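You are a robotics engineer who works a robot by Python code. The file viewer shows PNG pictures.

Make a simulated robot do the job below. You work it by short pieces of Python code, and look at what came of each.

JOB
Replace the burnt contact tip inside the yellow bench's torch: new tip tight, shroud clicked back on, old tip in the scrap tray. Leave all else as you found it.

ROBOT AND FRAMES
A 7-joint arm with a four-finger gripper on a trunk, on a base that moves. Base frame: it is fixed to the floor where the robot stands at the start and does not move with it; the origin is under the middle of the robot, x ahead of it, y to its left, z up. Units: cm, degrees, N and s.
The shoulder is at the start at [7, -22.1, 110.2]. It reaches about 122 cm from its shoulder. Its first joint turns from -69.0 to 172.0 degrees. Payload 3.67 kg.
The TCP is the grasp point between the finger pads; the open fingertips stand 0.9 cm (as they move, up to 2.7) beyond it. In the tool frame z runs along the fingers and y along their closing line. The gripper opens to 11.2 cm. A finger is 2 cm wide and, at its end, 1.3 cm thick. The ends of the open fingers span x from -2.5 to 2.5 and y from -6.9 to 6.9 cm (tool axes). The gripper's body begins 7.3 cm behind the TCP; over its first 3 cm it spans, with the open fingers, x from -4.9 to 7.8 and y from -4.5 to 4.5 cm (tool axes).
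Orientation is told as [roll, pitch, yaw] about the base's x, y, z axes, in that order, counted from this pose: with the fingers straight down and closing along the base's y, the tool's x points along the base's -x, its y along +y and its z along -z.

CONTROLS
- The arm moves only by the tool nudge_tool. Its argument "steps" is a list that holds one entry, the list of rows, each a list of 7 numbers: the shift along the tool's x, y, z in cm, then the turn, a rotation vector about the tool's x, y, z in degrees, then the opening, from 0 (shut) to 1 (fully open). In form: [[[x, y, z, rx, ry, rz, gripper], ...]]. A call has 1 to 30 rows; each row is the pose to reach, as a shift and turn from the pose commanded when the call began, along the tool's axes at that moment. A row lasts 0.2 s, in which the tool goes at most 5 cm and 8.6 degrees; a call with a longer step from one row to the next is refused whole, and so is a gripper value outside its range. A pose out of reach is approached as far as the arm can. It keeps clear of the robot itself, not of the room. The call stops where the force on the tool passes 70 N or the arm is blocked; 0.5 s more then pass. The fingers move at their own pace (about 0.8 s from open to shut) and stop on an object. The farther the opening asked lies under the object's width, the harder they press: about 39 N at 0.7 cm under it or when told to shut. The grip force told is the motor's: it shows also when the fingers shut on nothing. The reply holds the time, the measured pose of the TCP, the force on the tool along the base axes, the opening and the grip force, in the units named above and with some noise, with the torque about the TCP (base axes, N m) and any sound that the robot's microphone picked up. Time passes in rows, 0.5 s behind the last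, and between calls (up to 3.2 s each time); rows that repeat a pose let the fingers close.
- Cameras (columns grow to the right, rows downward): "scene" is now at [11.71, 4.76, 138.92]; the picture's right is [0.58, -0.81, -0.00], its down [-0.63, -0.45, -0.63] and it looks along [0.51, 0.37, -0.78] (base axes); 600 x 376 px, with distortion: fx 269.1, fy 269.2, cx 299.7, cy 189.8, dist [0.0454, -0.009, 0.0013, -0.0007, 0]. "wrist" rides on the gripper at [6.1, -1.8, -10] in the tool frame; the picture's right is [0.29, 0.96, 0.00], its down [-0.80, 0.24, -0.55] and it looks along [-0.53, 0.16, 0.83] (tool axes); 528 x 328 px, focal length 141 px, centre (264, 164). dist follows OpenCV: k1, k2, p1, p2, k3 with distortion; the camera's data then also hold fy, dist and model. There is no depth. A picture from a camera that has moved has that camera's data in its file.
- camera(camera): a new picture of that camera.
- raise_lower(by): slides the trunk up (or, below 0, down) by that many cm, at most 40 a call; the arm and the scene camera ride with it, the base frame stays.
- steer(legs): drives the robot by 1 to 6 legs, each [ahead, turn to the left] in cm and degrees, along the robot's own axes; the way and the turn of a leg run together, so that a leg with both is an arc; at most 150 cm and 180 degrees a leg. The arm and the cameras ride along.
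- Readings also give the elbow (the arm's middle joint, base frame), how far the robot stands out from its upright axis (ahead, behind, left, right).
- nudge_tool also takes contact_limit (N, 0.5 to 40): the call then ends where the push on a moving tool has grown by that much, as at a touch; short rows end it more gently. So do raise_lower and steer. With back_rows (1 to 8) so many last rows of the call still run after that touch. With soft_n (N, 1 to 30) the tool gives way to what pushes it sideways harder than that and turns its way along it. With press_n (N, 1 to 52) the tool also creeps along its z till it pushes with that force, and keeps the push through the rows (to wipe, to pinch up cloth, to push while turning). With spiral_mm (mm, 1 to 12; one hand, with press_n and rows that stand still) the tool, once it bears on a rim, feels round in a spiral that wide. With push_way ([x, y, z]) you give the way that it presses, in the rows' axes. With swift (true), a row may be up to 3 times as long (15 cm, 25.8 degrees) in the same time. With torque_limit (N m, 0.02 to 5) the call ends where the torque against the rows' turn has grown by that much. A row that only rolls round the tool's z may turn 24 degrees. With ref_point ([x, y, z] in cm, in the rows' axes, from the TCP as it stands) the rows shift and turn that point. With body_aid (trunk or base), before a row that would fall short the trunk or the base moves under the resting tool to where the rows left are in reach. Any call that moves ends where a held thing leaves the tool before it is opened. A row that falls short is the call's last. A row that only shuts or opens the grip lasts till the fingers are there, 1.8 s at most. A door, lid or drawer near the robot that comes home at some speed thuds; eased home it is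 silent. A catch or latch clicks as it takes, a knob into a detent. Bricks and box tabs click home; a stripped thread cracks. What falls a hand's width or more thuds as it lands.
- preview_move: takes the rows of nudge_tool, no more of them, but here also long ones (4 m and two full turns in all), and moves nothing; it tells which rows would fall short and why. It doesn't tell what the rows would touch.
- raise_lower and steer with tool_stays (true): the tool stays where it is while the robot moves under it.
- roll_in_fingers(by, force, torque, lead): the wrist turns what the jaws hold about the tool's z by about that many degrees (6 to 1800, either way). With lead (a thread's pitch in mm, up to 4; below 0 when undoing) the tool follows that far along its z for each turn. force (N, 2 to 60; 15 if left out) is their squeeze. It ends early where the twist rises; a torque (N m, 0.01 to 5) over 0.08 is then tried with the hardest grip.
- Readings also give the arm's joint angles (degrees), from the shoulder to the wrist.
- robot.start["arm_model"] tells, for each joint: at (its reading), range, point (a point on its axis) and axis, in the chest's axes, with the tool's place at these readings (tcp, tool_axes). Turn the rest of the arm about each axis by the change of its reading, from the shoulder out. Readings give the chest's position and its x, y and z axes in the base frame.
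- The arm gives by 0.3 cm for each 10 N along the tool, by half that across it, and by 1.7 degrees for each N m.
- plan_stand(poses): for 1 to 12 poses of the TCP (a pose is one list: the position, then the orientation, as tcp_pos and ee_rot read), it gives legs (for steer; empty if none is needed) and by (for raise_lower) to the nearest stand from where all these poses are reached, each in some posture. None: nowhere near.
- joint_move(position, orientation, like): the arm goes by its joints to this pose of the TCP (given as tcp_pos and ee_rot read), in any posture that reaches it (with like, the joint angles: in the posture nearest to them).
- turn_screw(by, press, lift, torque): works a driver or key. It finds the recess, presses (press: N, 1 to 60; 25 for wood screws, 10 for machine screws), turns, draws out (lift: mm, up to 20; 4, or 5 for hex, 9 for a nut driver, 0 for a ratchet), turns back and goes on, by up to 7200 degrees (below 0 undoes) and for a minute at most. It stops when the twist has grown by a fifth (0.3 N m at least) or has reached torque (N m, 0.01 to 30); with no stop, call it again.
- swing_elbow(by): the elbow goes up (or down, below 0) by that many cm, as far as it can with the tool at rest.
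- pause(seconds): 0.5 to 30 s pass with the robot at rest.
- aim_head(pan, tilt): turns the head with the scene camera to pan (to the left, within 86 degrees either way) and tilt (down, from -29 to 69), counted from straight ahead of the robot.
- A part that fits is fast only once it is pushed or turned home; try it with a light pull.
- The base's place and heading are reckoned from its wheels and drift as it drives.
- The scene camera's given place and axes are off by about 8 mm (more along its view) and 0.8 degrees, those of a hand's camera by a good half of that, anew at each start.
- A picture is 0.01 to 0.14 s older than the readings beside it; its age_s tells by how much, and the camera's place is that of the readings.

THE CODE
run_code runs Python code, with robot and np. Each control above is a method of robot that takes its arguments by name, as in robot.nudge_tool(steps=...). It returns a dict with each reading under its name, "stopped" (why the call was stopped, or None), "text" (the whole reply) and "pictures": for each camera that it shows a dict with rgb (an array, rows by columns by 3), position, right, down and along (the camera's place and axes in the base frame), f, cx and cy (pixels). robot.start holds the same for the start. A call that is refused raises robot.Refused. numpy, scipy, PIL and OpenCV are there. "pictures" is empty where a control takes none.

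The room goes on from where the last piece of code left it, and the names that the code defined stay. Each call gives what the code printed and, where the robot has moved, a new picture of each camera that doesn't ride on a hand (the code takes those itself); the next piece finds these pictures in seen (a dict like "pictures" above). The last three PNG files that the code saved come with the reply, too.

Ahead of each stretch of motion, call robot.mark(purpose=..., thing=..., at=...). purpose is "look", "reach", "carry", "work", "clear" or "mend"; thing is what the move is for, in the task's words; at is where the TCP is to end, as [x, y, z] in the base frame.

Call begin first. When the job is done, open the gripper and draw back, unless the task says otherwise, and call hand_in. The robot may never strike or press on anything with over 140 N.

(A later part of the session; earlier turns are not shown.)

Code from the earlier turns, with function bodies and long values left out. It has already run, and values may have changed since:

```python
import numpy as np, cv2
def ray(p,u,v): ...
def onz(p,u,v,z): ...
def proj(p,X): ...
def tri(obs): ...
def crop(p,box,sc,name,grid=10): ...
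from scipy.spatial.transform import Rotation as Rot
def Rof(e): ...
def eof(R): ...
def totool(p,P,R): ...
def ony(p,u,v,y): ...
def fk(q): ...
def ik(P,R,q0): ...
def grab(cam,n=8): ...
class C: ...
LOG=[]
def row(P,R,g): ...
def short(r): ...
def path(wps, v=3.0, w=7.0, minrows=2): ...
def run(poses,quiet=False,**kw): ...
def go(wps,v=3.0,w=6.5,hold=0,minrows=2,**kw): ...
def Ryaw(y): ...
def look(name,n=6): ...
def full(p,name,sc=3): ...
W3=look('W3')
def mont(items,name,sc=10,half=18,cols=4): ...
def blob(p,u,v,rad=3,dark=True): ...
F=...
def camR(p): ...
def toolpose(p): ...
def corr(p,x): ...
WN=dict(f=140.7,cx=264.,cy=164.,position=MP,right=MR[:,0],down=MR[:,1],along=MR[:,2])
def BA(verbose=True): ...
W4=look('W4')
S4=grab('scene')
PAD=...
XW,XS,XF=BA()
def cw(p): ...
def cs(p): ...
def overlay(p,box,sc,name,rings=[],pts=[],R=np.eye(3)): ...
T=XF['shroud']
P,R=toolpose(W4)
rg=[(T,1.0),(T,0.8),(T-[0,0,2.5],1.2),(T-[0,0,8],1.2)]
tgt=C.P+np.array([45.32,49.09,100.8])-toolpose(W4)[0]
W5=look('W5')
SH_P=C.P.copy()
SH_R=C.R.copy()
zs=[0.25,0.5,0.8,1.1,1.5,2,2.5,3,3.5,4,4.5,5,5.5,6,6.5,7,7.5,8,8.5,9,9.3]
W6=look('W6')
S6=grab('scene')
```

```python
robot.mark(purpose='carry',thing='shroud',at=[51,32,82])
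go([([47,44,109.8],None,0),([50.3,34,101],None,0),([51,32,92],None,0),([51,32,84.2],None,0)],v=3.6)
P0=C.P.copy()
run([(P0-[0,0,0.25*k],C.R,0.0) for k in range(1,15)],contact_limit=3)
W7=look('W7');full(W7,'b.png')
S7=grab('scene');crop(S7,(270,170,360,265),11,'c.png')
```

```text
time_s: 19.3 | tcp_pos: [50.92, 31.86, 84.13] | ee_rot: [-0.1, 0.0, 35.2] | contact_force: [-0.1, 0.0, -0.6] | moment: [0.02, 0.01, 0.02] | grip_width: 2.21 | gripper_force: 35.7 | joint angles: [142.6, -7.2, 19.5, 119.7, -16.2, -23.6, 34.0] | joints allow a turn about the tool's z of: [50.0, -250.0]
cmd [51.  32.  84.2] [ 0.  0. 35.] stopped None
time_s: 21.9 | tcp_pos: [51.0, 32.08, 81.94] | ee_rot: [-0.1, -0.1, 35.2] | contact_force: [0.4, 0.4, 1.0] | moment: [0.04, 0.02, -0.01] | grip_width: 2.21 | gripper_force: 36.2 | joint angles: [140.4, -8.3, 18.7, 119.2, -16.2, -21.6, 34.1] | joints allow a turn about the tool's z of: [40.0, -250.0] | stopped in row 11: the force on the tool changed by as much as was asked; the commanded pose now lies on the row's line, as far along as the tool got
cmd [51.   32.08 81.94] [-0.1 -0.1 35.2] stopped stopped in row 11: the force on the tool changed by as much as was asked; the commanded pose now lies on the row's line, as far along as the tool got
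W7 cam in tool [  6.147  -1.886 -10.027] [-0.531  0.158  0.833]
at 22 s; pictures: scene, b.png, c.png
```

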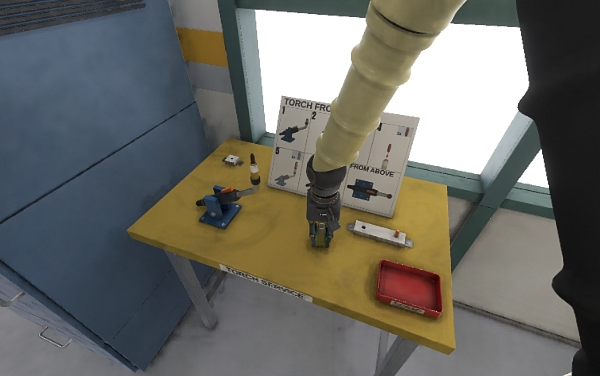

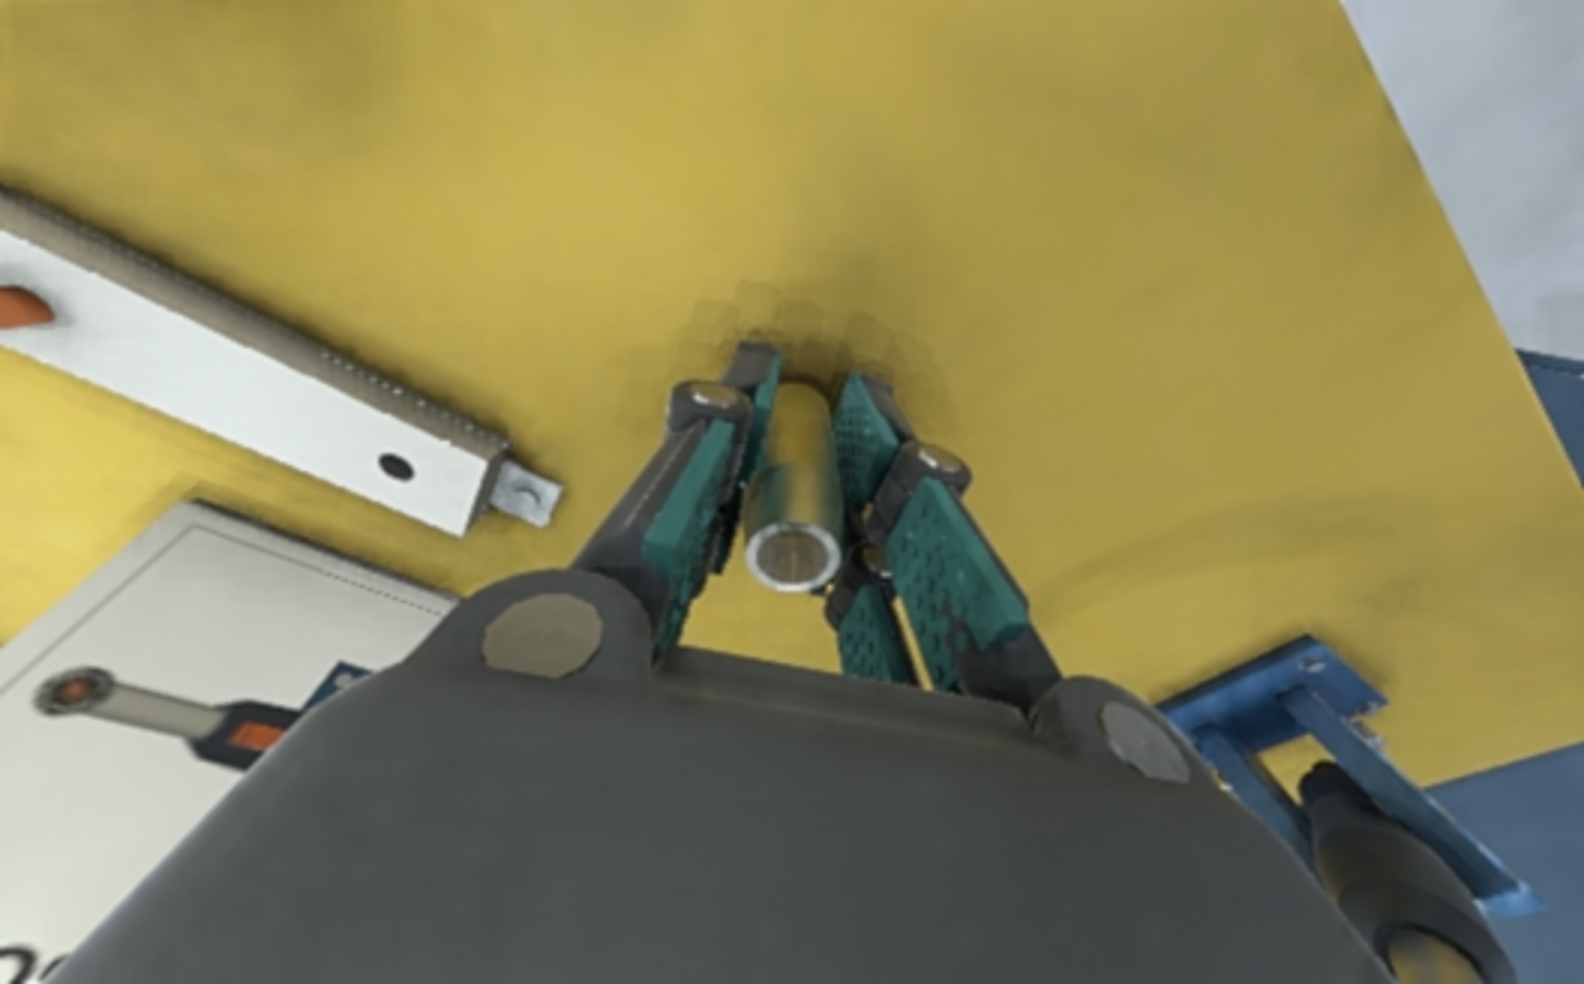

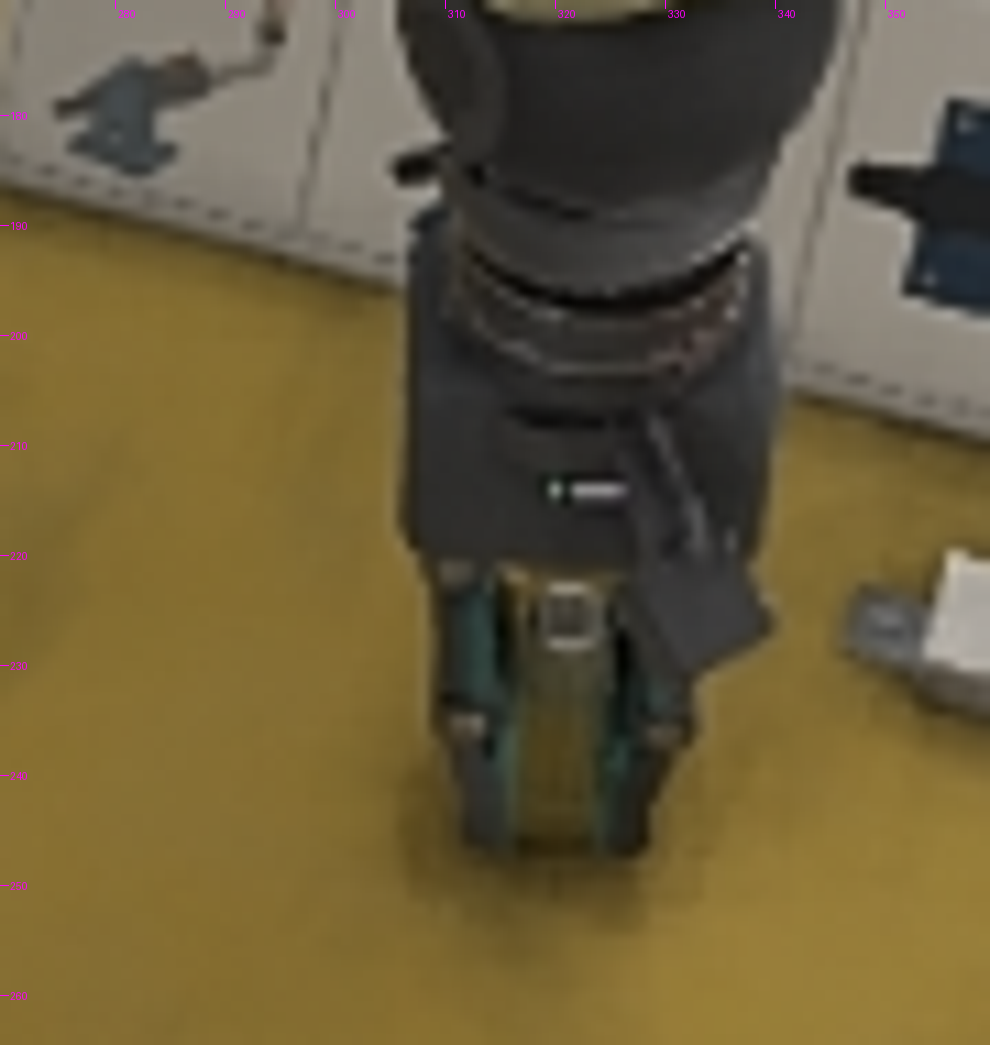

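```python
PARK=C.P.copy();PARK_R=C.R.copy()
F['hole']['W7']=blob(W7,131.7,155,7)
XW,XS,XF=BA()
AX=np.array([45.36,49.13])
rg=[([*AX,104.0],0.3),([*AX,103.3],0.5),([*AX,101.5],0.5),([*AX,101],0.9),([*AX,99],0.9),([*AX,96.8],1.15)]
overlay(cs(S6),(235,145,275,190),24,'a.png',rg)
h=XF['hole'];t=XF['tiptop']
overlay(cw(W7),(0,70,170,185),8,'b.png',[(h,0.45),([t[0],t[1],h[2]],0.5),([t[0],t[1],h[2]+1],0.5)])
def prev(poses):
    rows=[[float(x) for x in row(*p)] for p in poses]
    print(robot.preview_move(steps=[rows])['text'])
Pq=np.array([*AX,105.0])
prev([(PARK+[0,0,25],C.R,0.4),(Pq,Ryaw(35),.4)]+[(Pq,Ryaw(y),.4) for y in [20,0,-30,-60,-90]])
prev([(PARK+[0,0,25],C.R,0.4),(Pq,Ryaw(35),.4)]+[(Pq,Ryaw(y),.4) for y in [80,120,160,200]])
```

```text
wrist [-0.1    0.331  0.188  0.319  0.119 -0.085] scene [-0.272  0.328 -0.24  -0.421  0.157 -0.113] pad [2.455 0.567 4.571 0.112] {4.68: np.float64(2.557123064002342), 6.18: np.float64(2.3793759243424755), 11.21: np.float64(0.8681305312839974)} cost 25.355775945944245
(11.21, 1, 1, 0) [ 1.072 -0.392]
(11.21, 1, -2, 0) [ 0.895 -0.572]
(11.21, 1, -1, 1) [-0.361  1.227]
(11.21, -1, 2, 1) [1.45  0.353]
(6.18, 1, 1, 0) [0.815 0.006]
(6.18, 1, -1, 1) [-0.916  0.752]
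(6.18, 1, -2, 1) [-0.883  0.285]
(4.68, 1, 2, 0) [0.259 0.876]
(4.68, 1, -2, 1) [-1.112  0.316]
hole [62.292 24.566 79.608]
small [61.39  79.721 79.92 ]
boltFR [38.272 57.748 79.277]
boltFL [36.208 64.457 79.063]
boltBR [45.802 60.    79.441]
FL [20.494 78.529 78.311]
BR [99.089 11.325 77.275]
tiptop [65.    15.926 81.746]
shroud [ 45.326  49.067 104.233]
every row is in reach
every row is in reach
at 22 s; pictures: scene, a.png, b.png
```

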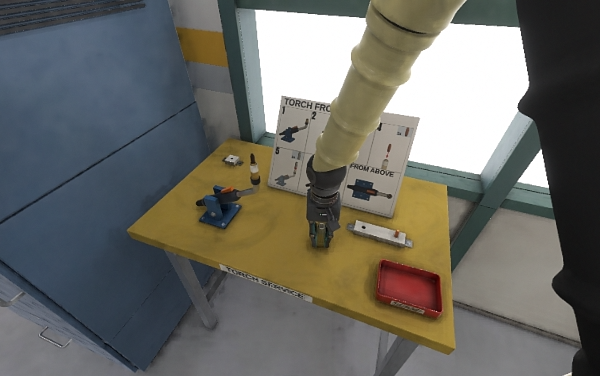

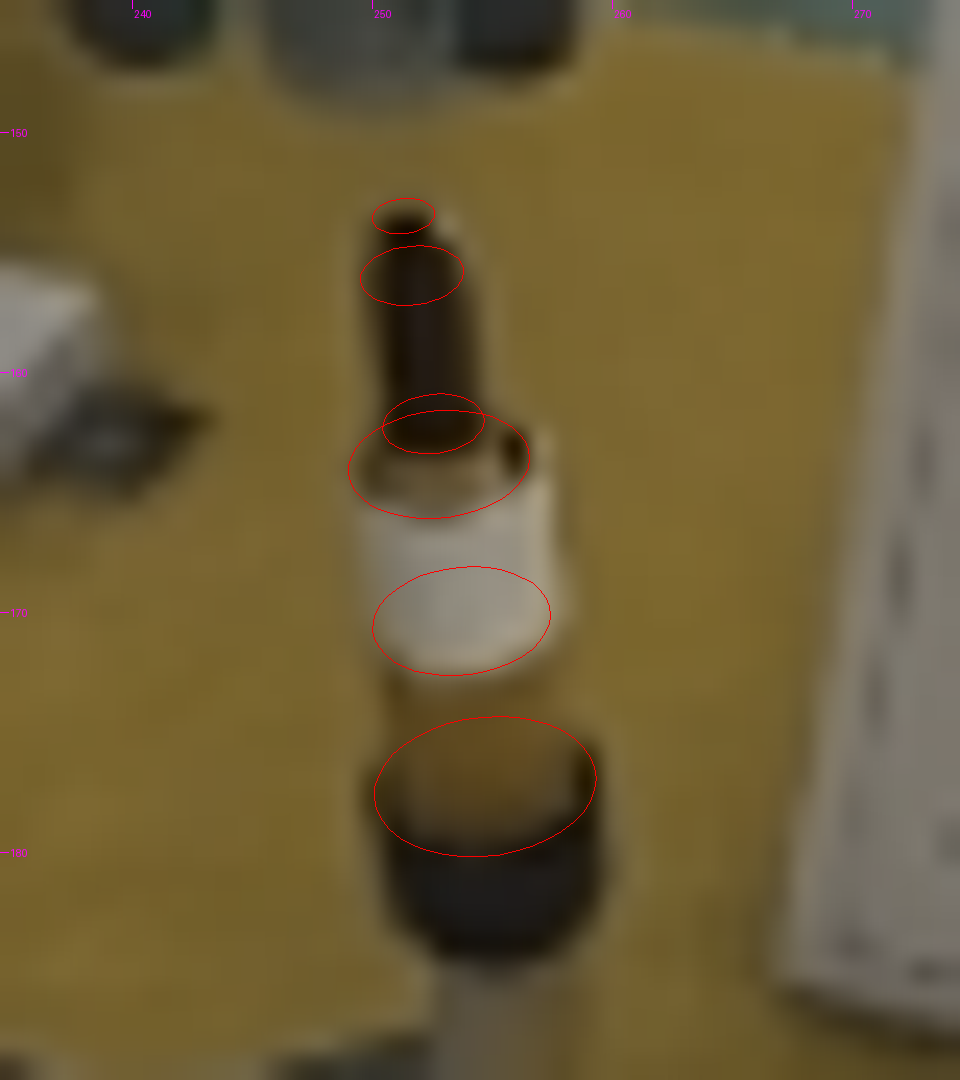

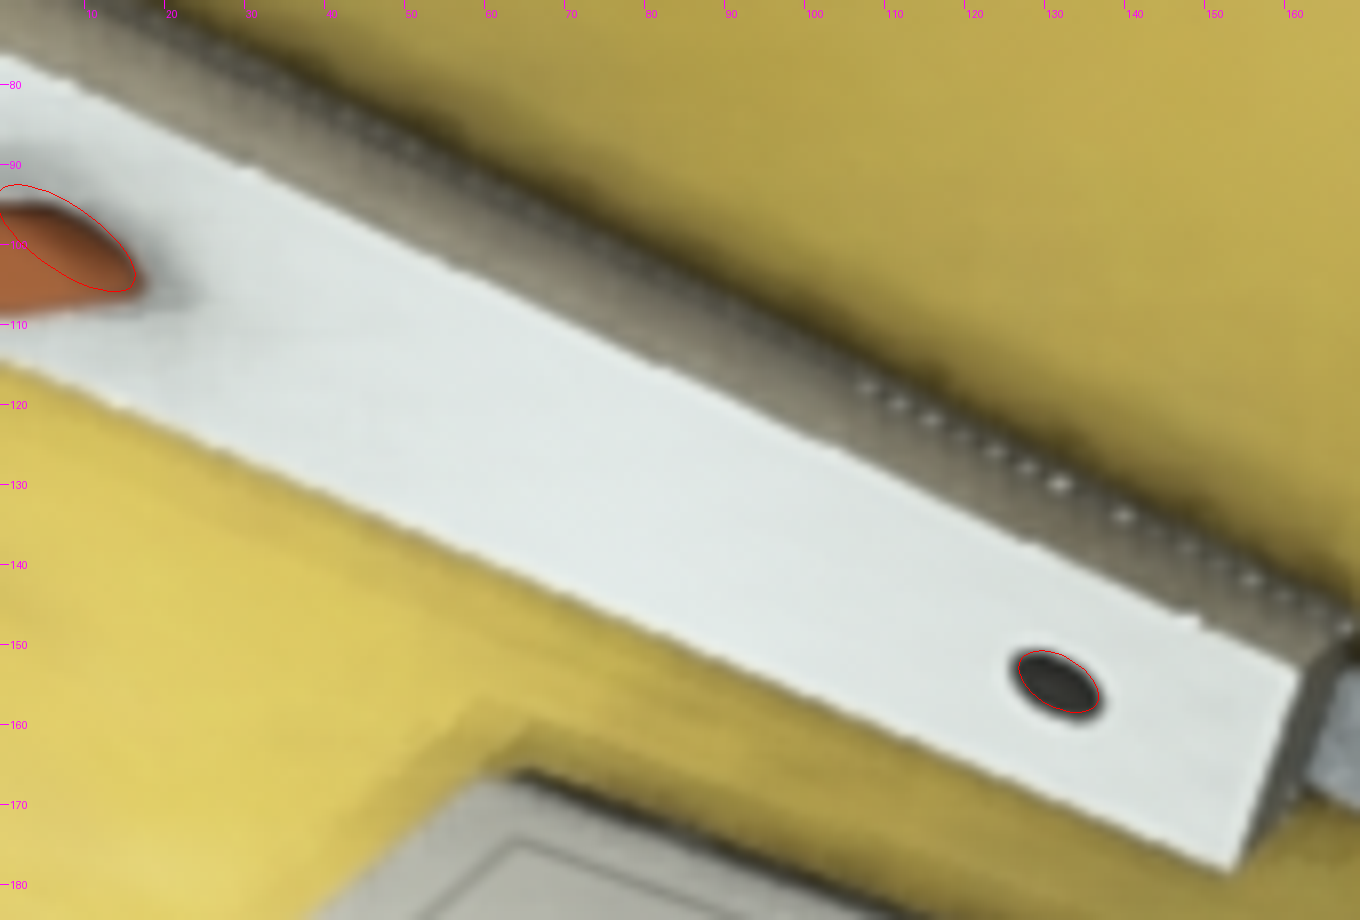

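```python
robot.mark(purpose='clear',thing='shroud',at=[51,32,90])
run([(PARK,C.R,0.24),(PARK,C.R,0.3),(PARK,C.R,0.36),(PARK+[0,0,0.7],C.R,0.4),(PARK+[0,0,2.5],C.R,0.4),(PARK+[0,0,5],C.R,0.4),(PARK+[0,0,8],C.R,0.4)],quiet=True)
W8=look('W8',3)
robot.mark(purpose='reach',thing='burnt contact tip',at=[45.4,49.15,104.5])
go([([49.8,36,103],Ryaw(35),0.35),([47,44.5,108.7],None,0.3),([45.42,49.15,108],None,0.28)],v=3.6)
W9=look('W9');crop(W9,(220,85,320,185),12,'b.png');crop(W8,(220,85,320,185),8,'a.png')
S9=grab('scene');crop(S9,(215,120,345,260),8,'c.png')
```

```text
W8 cam in tool [ 6.159 -1.938 -9.977] [-0.53   0.16   0.833]
time_s: 27.2 | tcp_pos: [45.56, 48.97, 107.94] | ee_rot: [0.1, 0.2, 34.7] | contact_force: [1.2, 0.7, -0.1] | moment: [-0.01, 0.0, -0.02] | grip_width: 3.13 | gripper_force: 0.0 | joint angles: [153.8, -10.6, 32.6, 97.0, -6.6, -55.7, 37.2] | joints allow a turn about the tool's z of: [20.0, -250.0]
cmd [ 45.42  49.15 108.  ] [ 0.  0. 35.] stopped None
W9 cam in tool [  5.968  -1.858 -10.062] [-0.528  0.161  0.833]
at 27 s; pictures: scene, b.png, a.png, c.png
```

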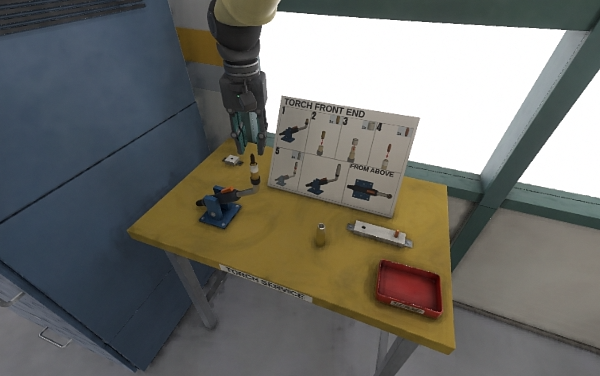

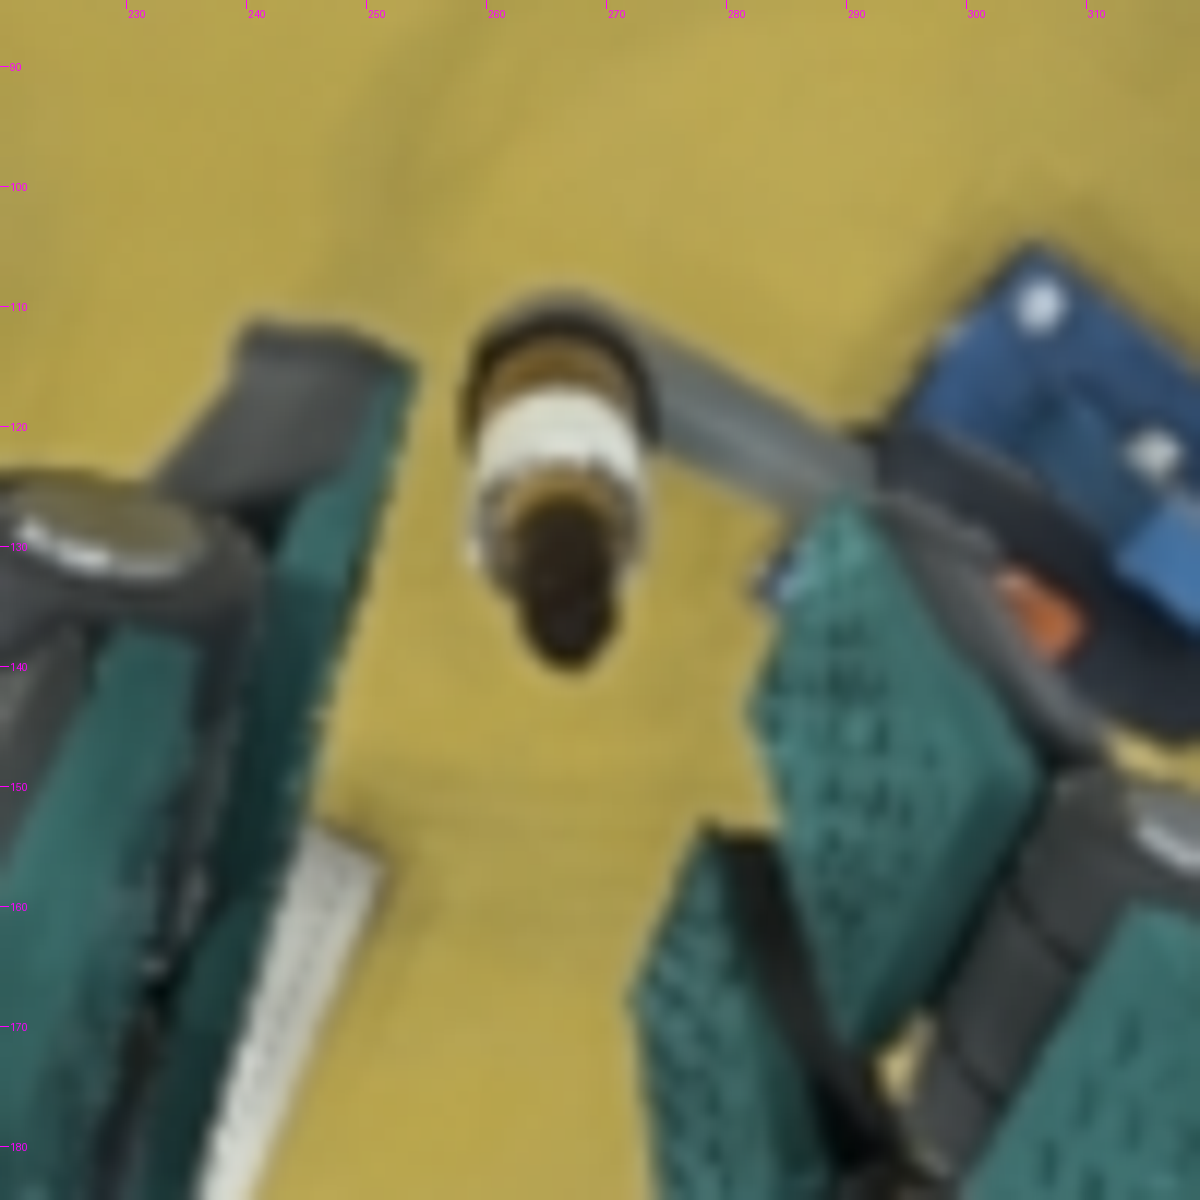

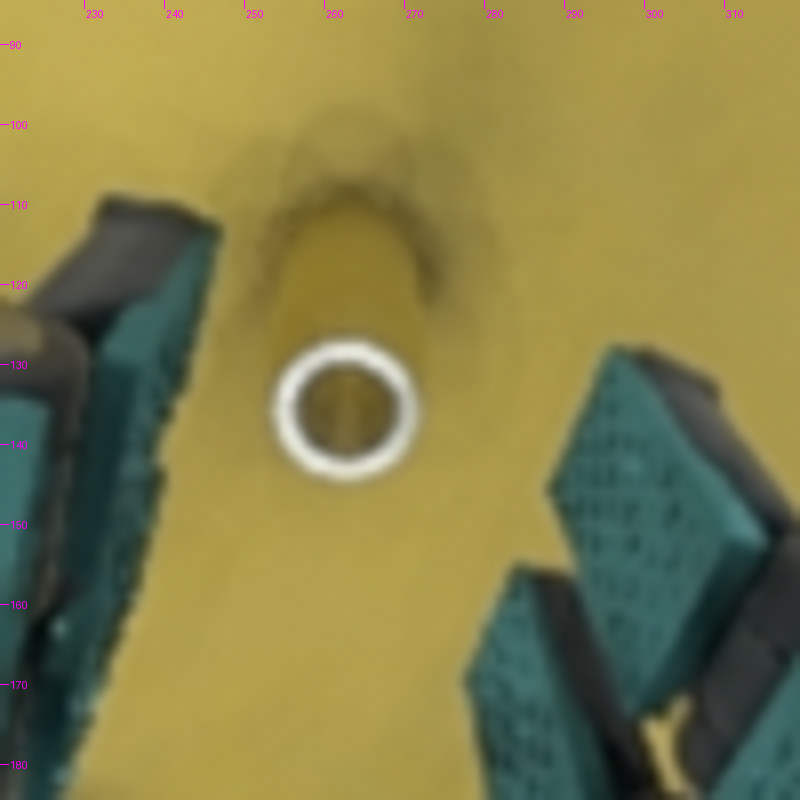

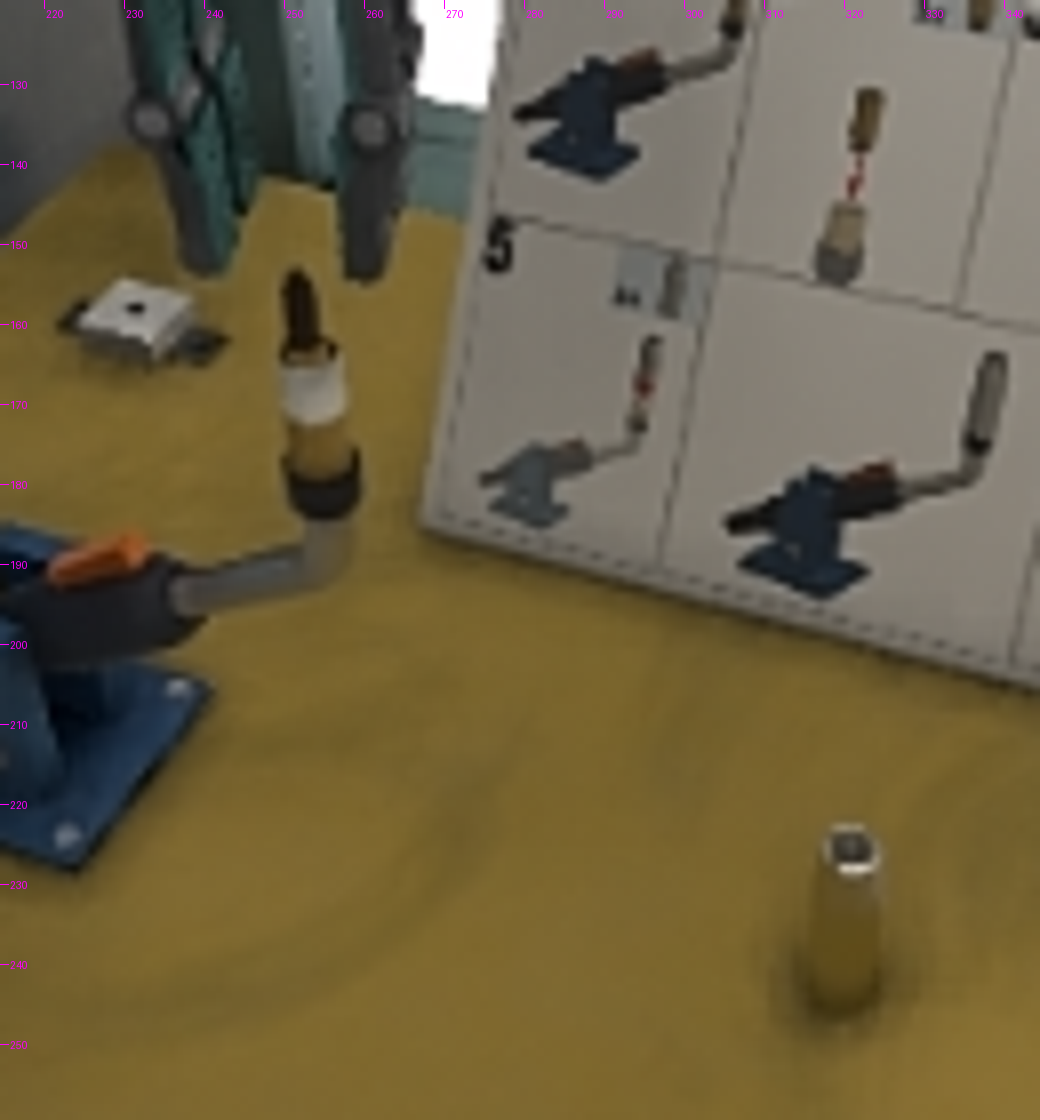

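```python
def wt(p):
    q=corr(WN,XW);q['rgb']=p['rgb'];return q
def ont(u,v,z):
    o,d=ray(corr(WN,XW),u,v);return o+d*(z-o[2])/d[2]
P,R=toolpose(W9);print(P,eof(R))
print('diffuser top',ont(266.1,129.3,P[2]-101.0),'collar',ont(266.2,119,P[2]-96.8),'tip top',ont(267,137.8,P[2]-103.85))
print('W6 shroud top',ont(263.7,185.4,-3.5),'W6 collar',ont(264.9,114.7,109.9-96.8),'W5',ont(263.7,185.6,-3.5))
c=ont(266.1,129.3,P[2]-101.0)[:2]
z=lambda h:P[2]-h
overlay(wt(W9),(245,100,290,150),22,'a.png',[([*c,z(103.85)],0.3),([*c,z(103.2)],0.5),([*c,z(101.4)],0.5),([*c,z(101.4)],0.6),([*c,z(101)],0.9),([*c,z(99)],0.9),([*c,z(96.8)],1.15)])
print(P+R@np.r_[c,z(101)])
```

```text
[ 45.673  49.019 108.009] [ 0.082  0.406 34.871]
diffuser top [0.032 0.212 7.009] collar [ 0.138  0.253 11.209] tip top [0.118 0.247 4.159]
W6 shroud top [ 0.12  -0.116 -3.5  ] W6 collar [ 0.227  0.035 13.1  ] W5 [ 0.105 -0.111 -3.5  ]
[ 45.479  49.155 101.001]
at 27 s; pictures: a.png
```

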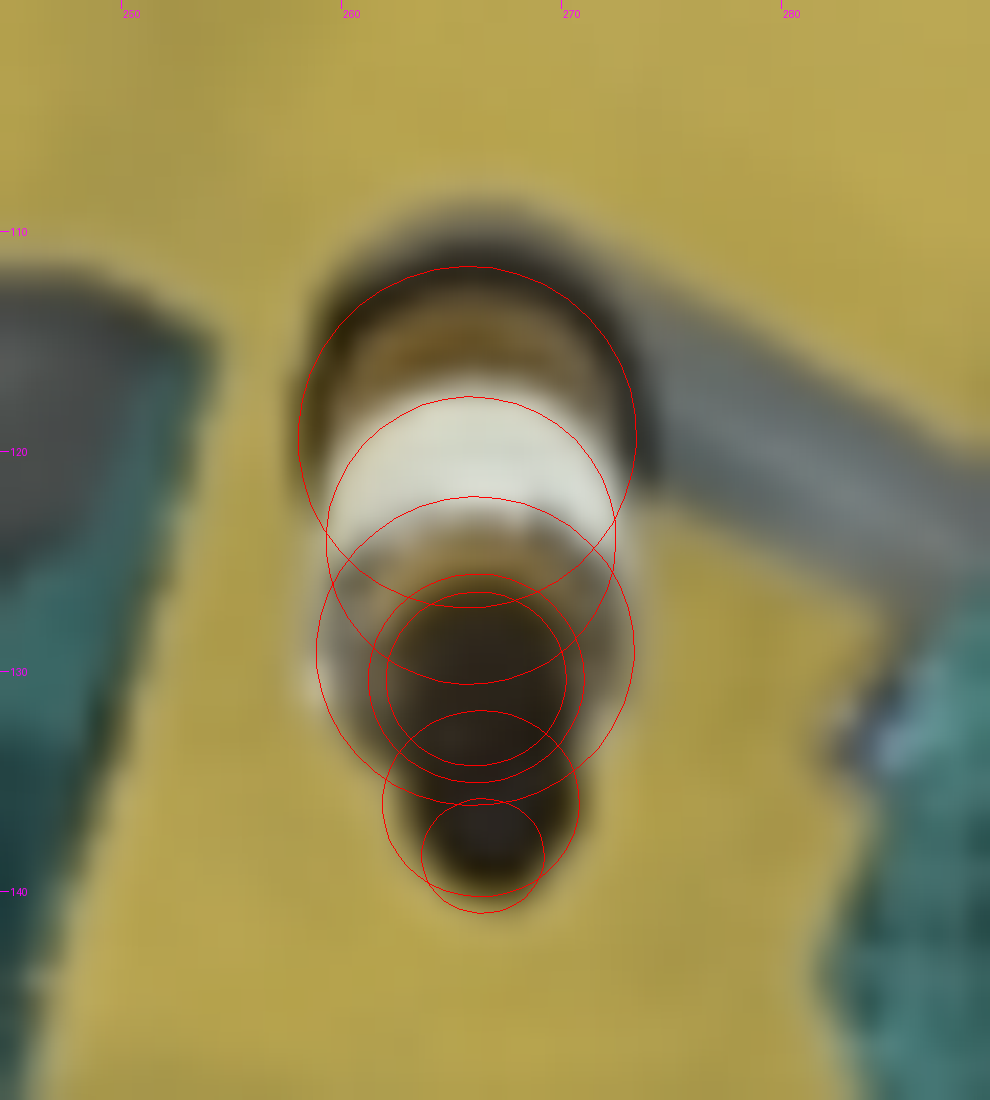

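```python
d=C.R@np.array([0.0,0.27,0])
P1=C.P+d
go([(np.r_[P1[:2],106.5],None,0.24),(np.r_[P1[:2],104.6],None,0.18)],v=1.2)
W10=look('W10');crop(W10,(230,100,310,180),14,'b.png')
S10=grab('scene');crop(S10,(225,130,285,195),16,'c.png')
print(toolpose(W10)[0],eof(toolpose(W10)[1]))
```

```text
time_s: 28.8 | tcp_pos: [45.28, 49.33, 104.7] | ee_rot: [0.1, 0.3, 34.7] | contact_force: [0.1, -0.3, -0.2] | moment: [-0.01, 0.03, 0.01] | grip_width: 2.0 | gripper_force: 0.0 | joint angles: [151.7, -11.5, 32.5, 98.1, -7.4, -52.5, 38.1] | joints allow a turn about the tool's z of: [10.0, -250.0]
cmd [ 45.265  49.371 104.6  ] [ 0.  0. 35.] stopped None
W10 cam in tool [ 6.038 -1.883 -9.882] [-0.53   0.16   0.833]
[ 45.369  49.323 104.599] [ 0.024  0.394 34.888]
at 29 s; pictures: scene, b.png, c.png
```

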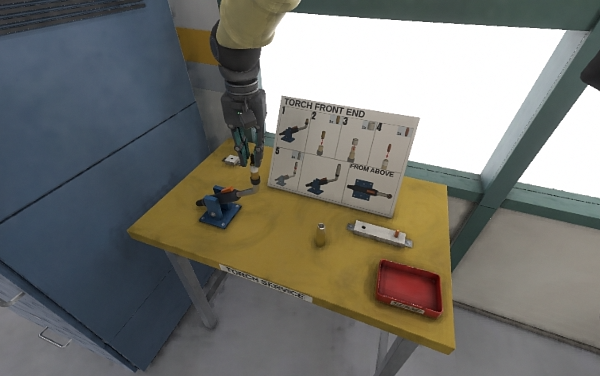

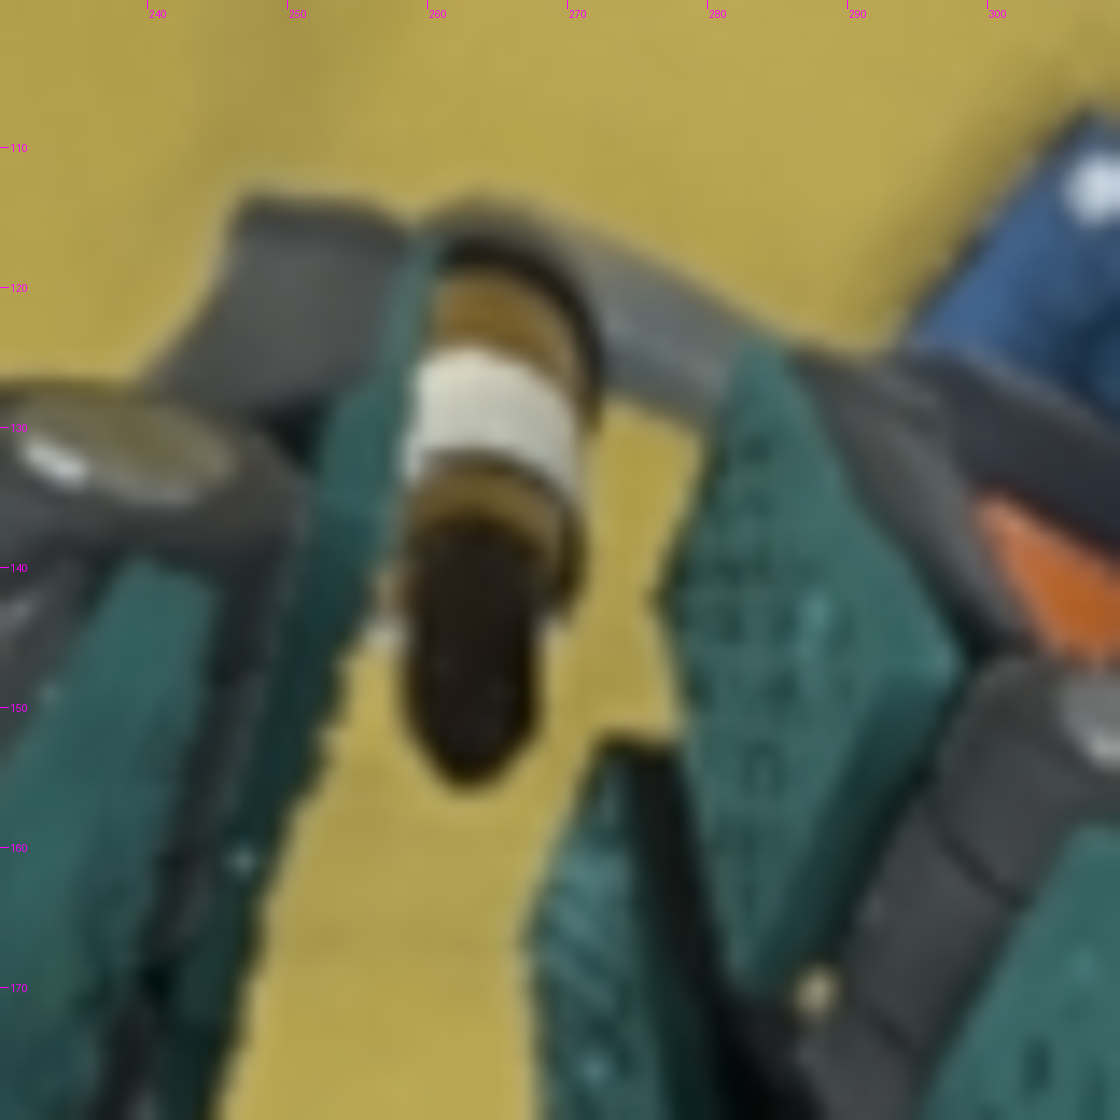

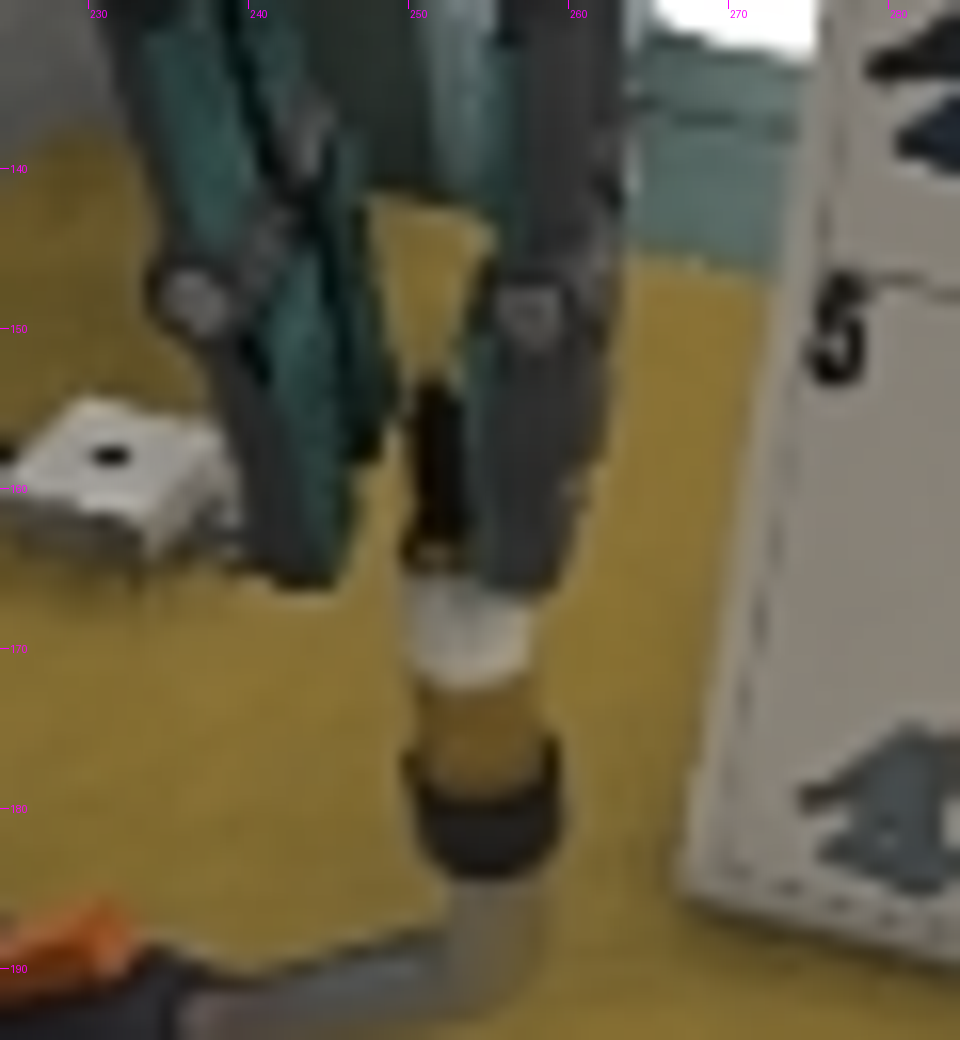

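```python
print(ont(263.1,147,1.6),ont(263.0,153.3,0.75),ont(263.2,139.3,3.55))
P1=C.P+C.R@np.array([0.0,-0.08,0])
run([(P1,C.R,0.13),(P1,C.R,0.09),(P1,C.R,0.05),(P1,C.R,0.05),(P1,C.R,0.05)])
W11=look('W11');crop(W11,(230,100,310,180),14,'b.png')
```

```text
[ 0.174 -0.195  1.6  ] [-0.004 -0.147  0.75 ] [ 0.088 -0.168  3.55 ]
time_s: 31.0 | tcp_pos: [45.33, 49.34, 104.75] | ee_rot: [0.1, 0.3, 34.7] | contact_force: [-0.5, -0.7, 0.4] | mean force: [0.02, -0.41, -0.08] | moment: [-0.02, -0.02, 0.02] | grip_width: 0.52 | gripper_force: 0.1 | joint angles: [151.7, -11.5, 32.4, 98.0, -7.4, -52.6, 38.0] | joints allow a turn about the tool's z of: [10.0, -250.0]
cmd [ 45.311  49.306 104.6  ] [ 0.  0. 35.] stopped None
W11 cam in tool [ 6.032 -1.875 -9.882] [-0.53   0.16   0.833]
at 31 s; pictures: scene, b.png
```

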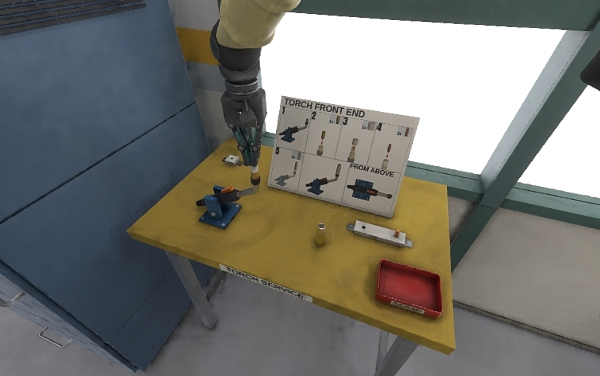

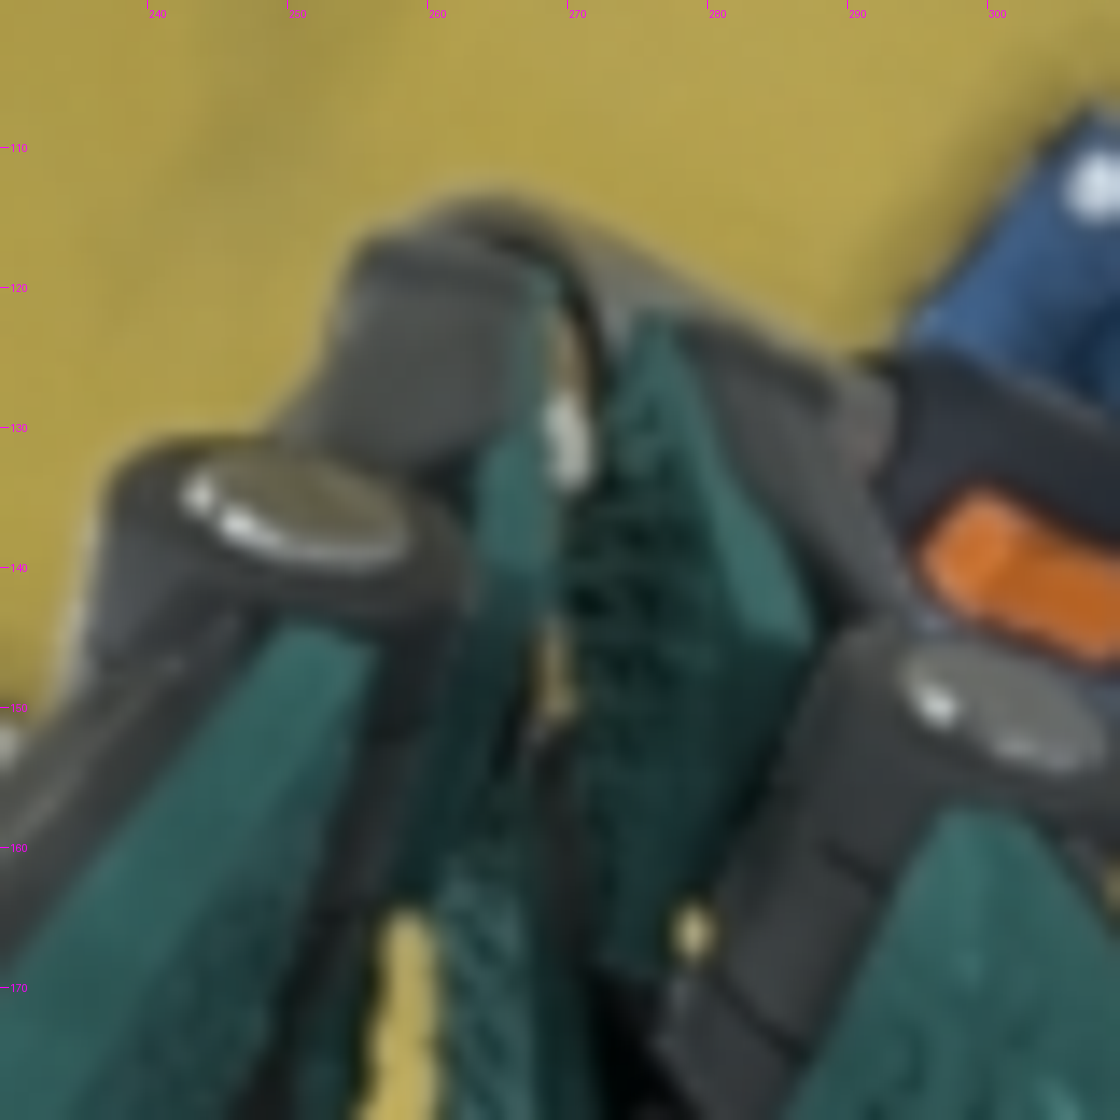

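```python
AXP=C.P.copy()   # commanded TCP with the tip on the tool axis
robot.mark(purpose='reach',thing='burnt contact tip',at=[46.5,50.1,104.45])
P1=C.P+C.R@np.array([-1.45,0,0.15])
P0=C.P.copy()
run([(P0,C.R,0.14),(P0,C.R,0.18),(P0,C.R,0.18),(P0+(P1-P0)*0.35,C.R,0.18),(P0+(P1-P0)*0.75,C.R,0.18),(P1,C.R,0.18)])
W12=look('W12');crop(W12,(230,100,310,180),14,'b.png')
print(toolpose(W12)[0],eof(toolpose(W12)[1]))
```

```text
time_s: 33.0 | tcp_pos: [46.53, 50.07, 104.37] | ee_rot: [0.1, 0.1, 34.7] | contact_force: [-0.4, -0.1, 0.8] | moment: [0.01, -0.02, 0.01] | grip_width: 2.01 | gripper_force: 0.0 | joint angles: [150.6, -11.7, 31.8, 96.4, -7.6, -53.0, 37.5] | joints allow a turn about the tool's z of: [10.0, -250.0]
cmd [ 46.499  50.137 104.45 ] [ 0.  0. 35.] stopped None
W12 cam in tool [  6.022  -1.821 -10.033] [-0.53   0.161  0.833]
[ 46.587  50.13  104.419] [ 0.139  0.234 34.803]
at 33 s; pictures: scene, b.png
```

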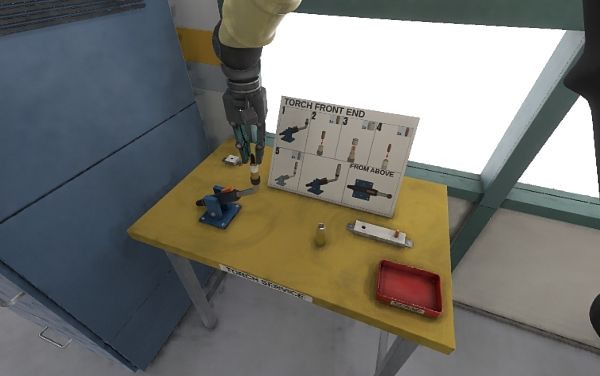

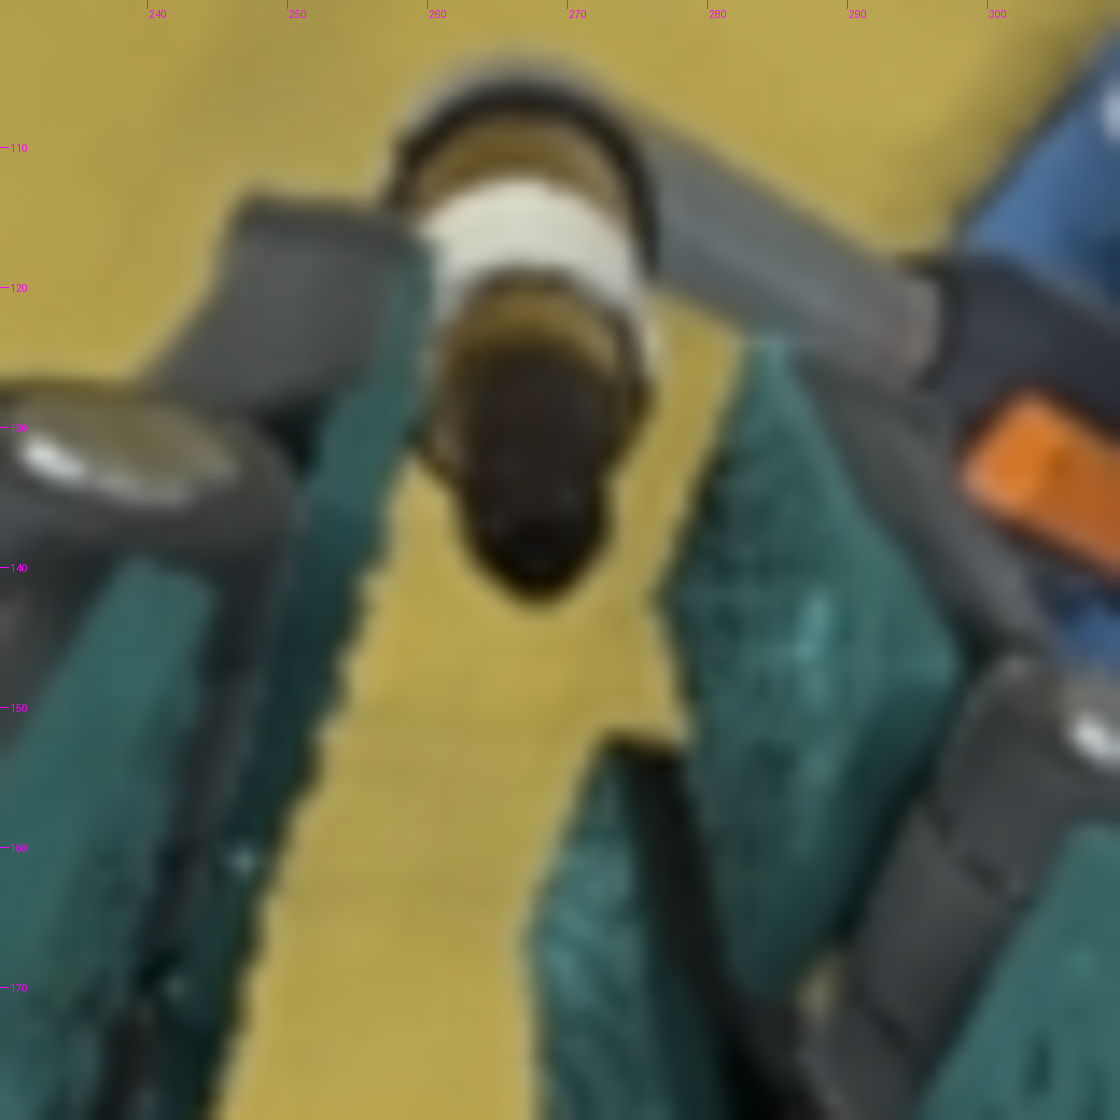

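```python
print(ont(267.6,135,1.35),ont(267.8,139.6,0.55))
REF=np.array([1.5,0,0.])
def spin(rows,ref=None,quiet=False,**kw):
    # rows: (turn about tool z in deg [+ = clockwise from above], dz down, grip[, dx, dy])
    ref=REF if ref is None else np.array(ref,float)
    rr=[[float(a[3]) if len(a)>3 else 0.,float(a[4]) if len(a)>3 else 0.,float(a[1]),0.,0.,float(a[0]),float(a[2])] for a in rows]
    r=robot.nudge_tool(steps=[rr],ref_point=[float(x) for x in ref],**kw)
    a=rr[-1];C.g=a[6]
    if r['stopped'] is None and not any(k in kw for k in ['press_n','soft_n']):
        piv=C.P+C.R@(ref+a[:3]);C.R=C.R@Rot.from_euler('z',a[5],degrees=True).as_matrix();C.P=piv-C.R@ref
    else:
        C.P,C.R=np.array(r['tcp_pos']),Rof(r['ee_rot'])
    C.r=r;LOG.append(r)
    if not quiet: short(r);info()
    return r
def info():
    r=C.r;R=Rof(r['ee_rot']);f=np.array(r.get('mean force',r['contact_force']));m=np.array(r['moment'])
    mz=(m-np.cross(R@REF/100,np.array(r['contact_force'])))[2]
    print('  pivot meas',np.array(r['tcp_pos'])+R@REF,'cmd',C.P+C.R@REF,'yaw cmd %.1f'%eof(C.R)[2],'f tool',R.T@f,'Mz about tip %.3f'%mz)
robot.mark(purpose='work',thing='burnt contact tip',at=[46.5,50.1,104.45])
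spin([(0,0,0.1),(0,0,0),(0,0,0),(0,0,0),(0,0,0)])
W13=look('W13');crop(W13,(230,100,310,180),14,'b.png')
```

```text
[ 1.49  -0.188  1.35 ] [ 1.422 -0.168  0.55 ]
time_s: 34.6 | tcp_pos: [46.59, 50.24, 104.44] | ee_rot: [-0.1, 0.2, 34.9] | contact_force: [1.2, -4.4, -1.0] | mean force: [1.32, -2.82, -0.16] | moment: [-0.06, -0.04, 0.01] | grip_width: 0.99 | gripper_force: 38.4 | joint angles: [150.6, -11.8, 31.8, 96.3, -7.7, -53.2, 37.5] | joints allow a turn about the tool's z of: [10.0, -250.0]
  pivot meas [ 45.36   49.382 104.445] cmd [ 45.27   49.277 104.45 ] yaw cmd 35.0 f tool [ 0.53  -3.068  0.167] Mz about tip -0.054
W13 cam in tool [  6.238  -1.97  -10.015] [-0.53   0.161  0.833]
at 35 s; pictures: scene, b.png
```

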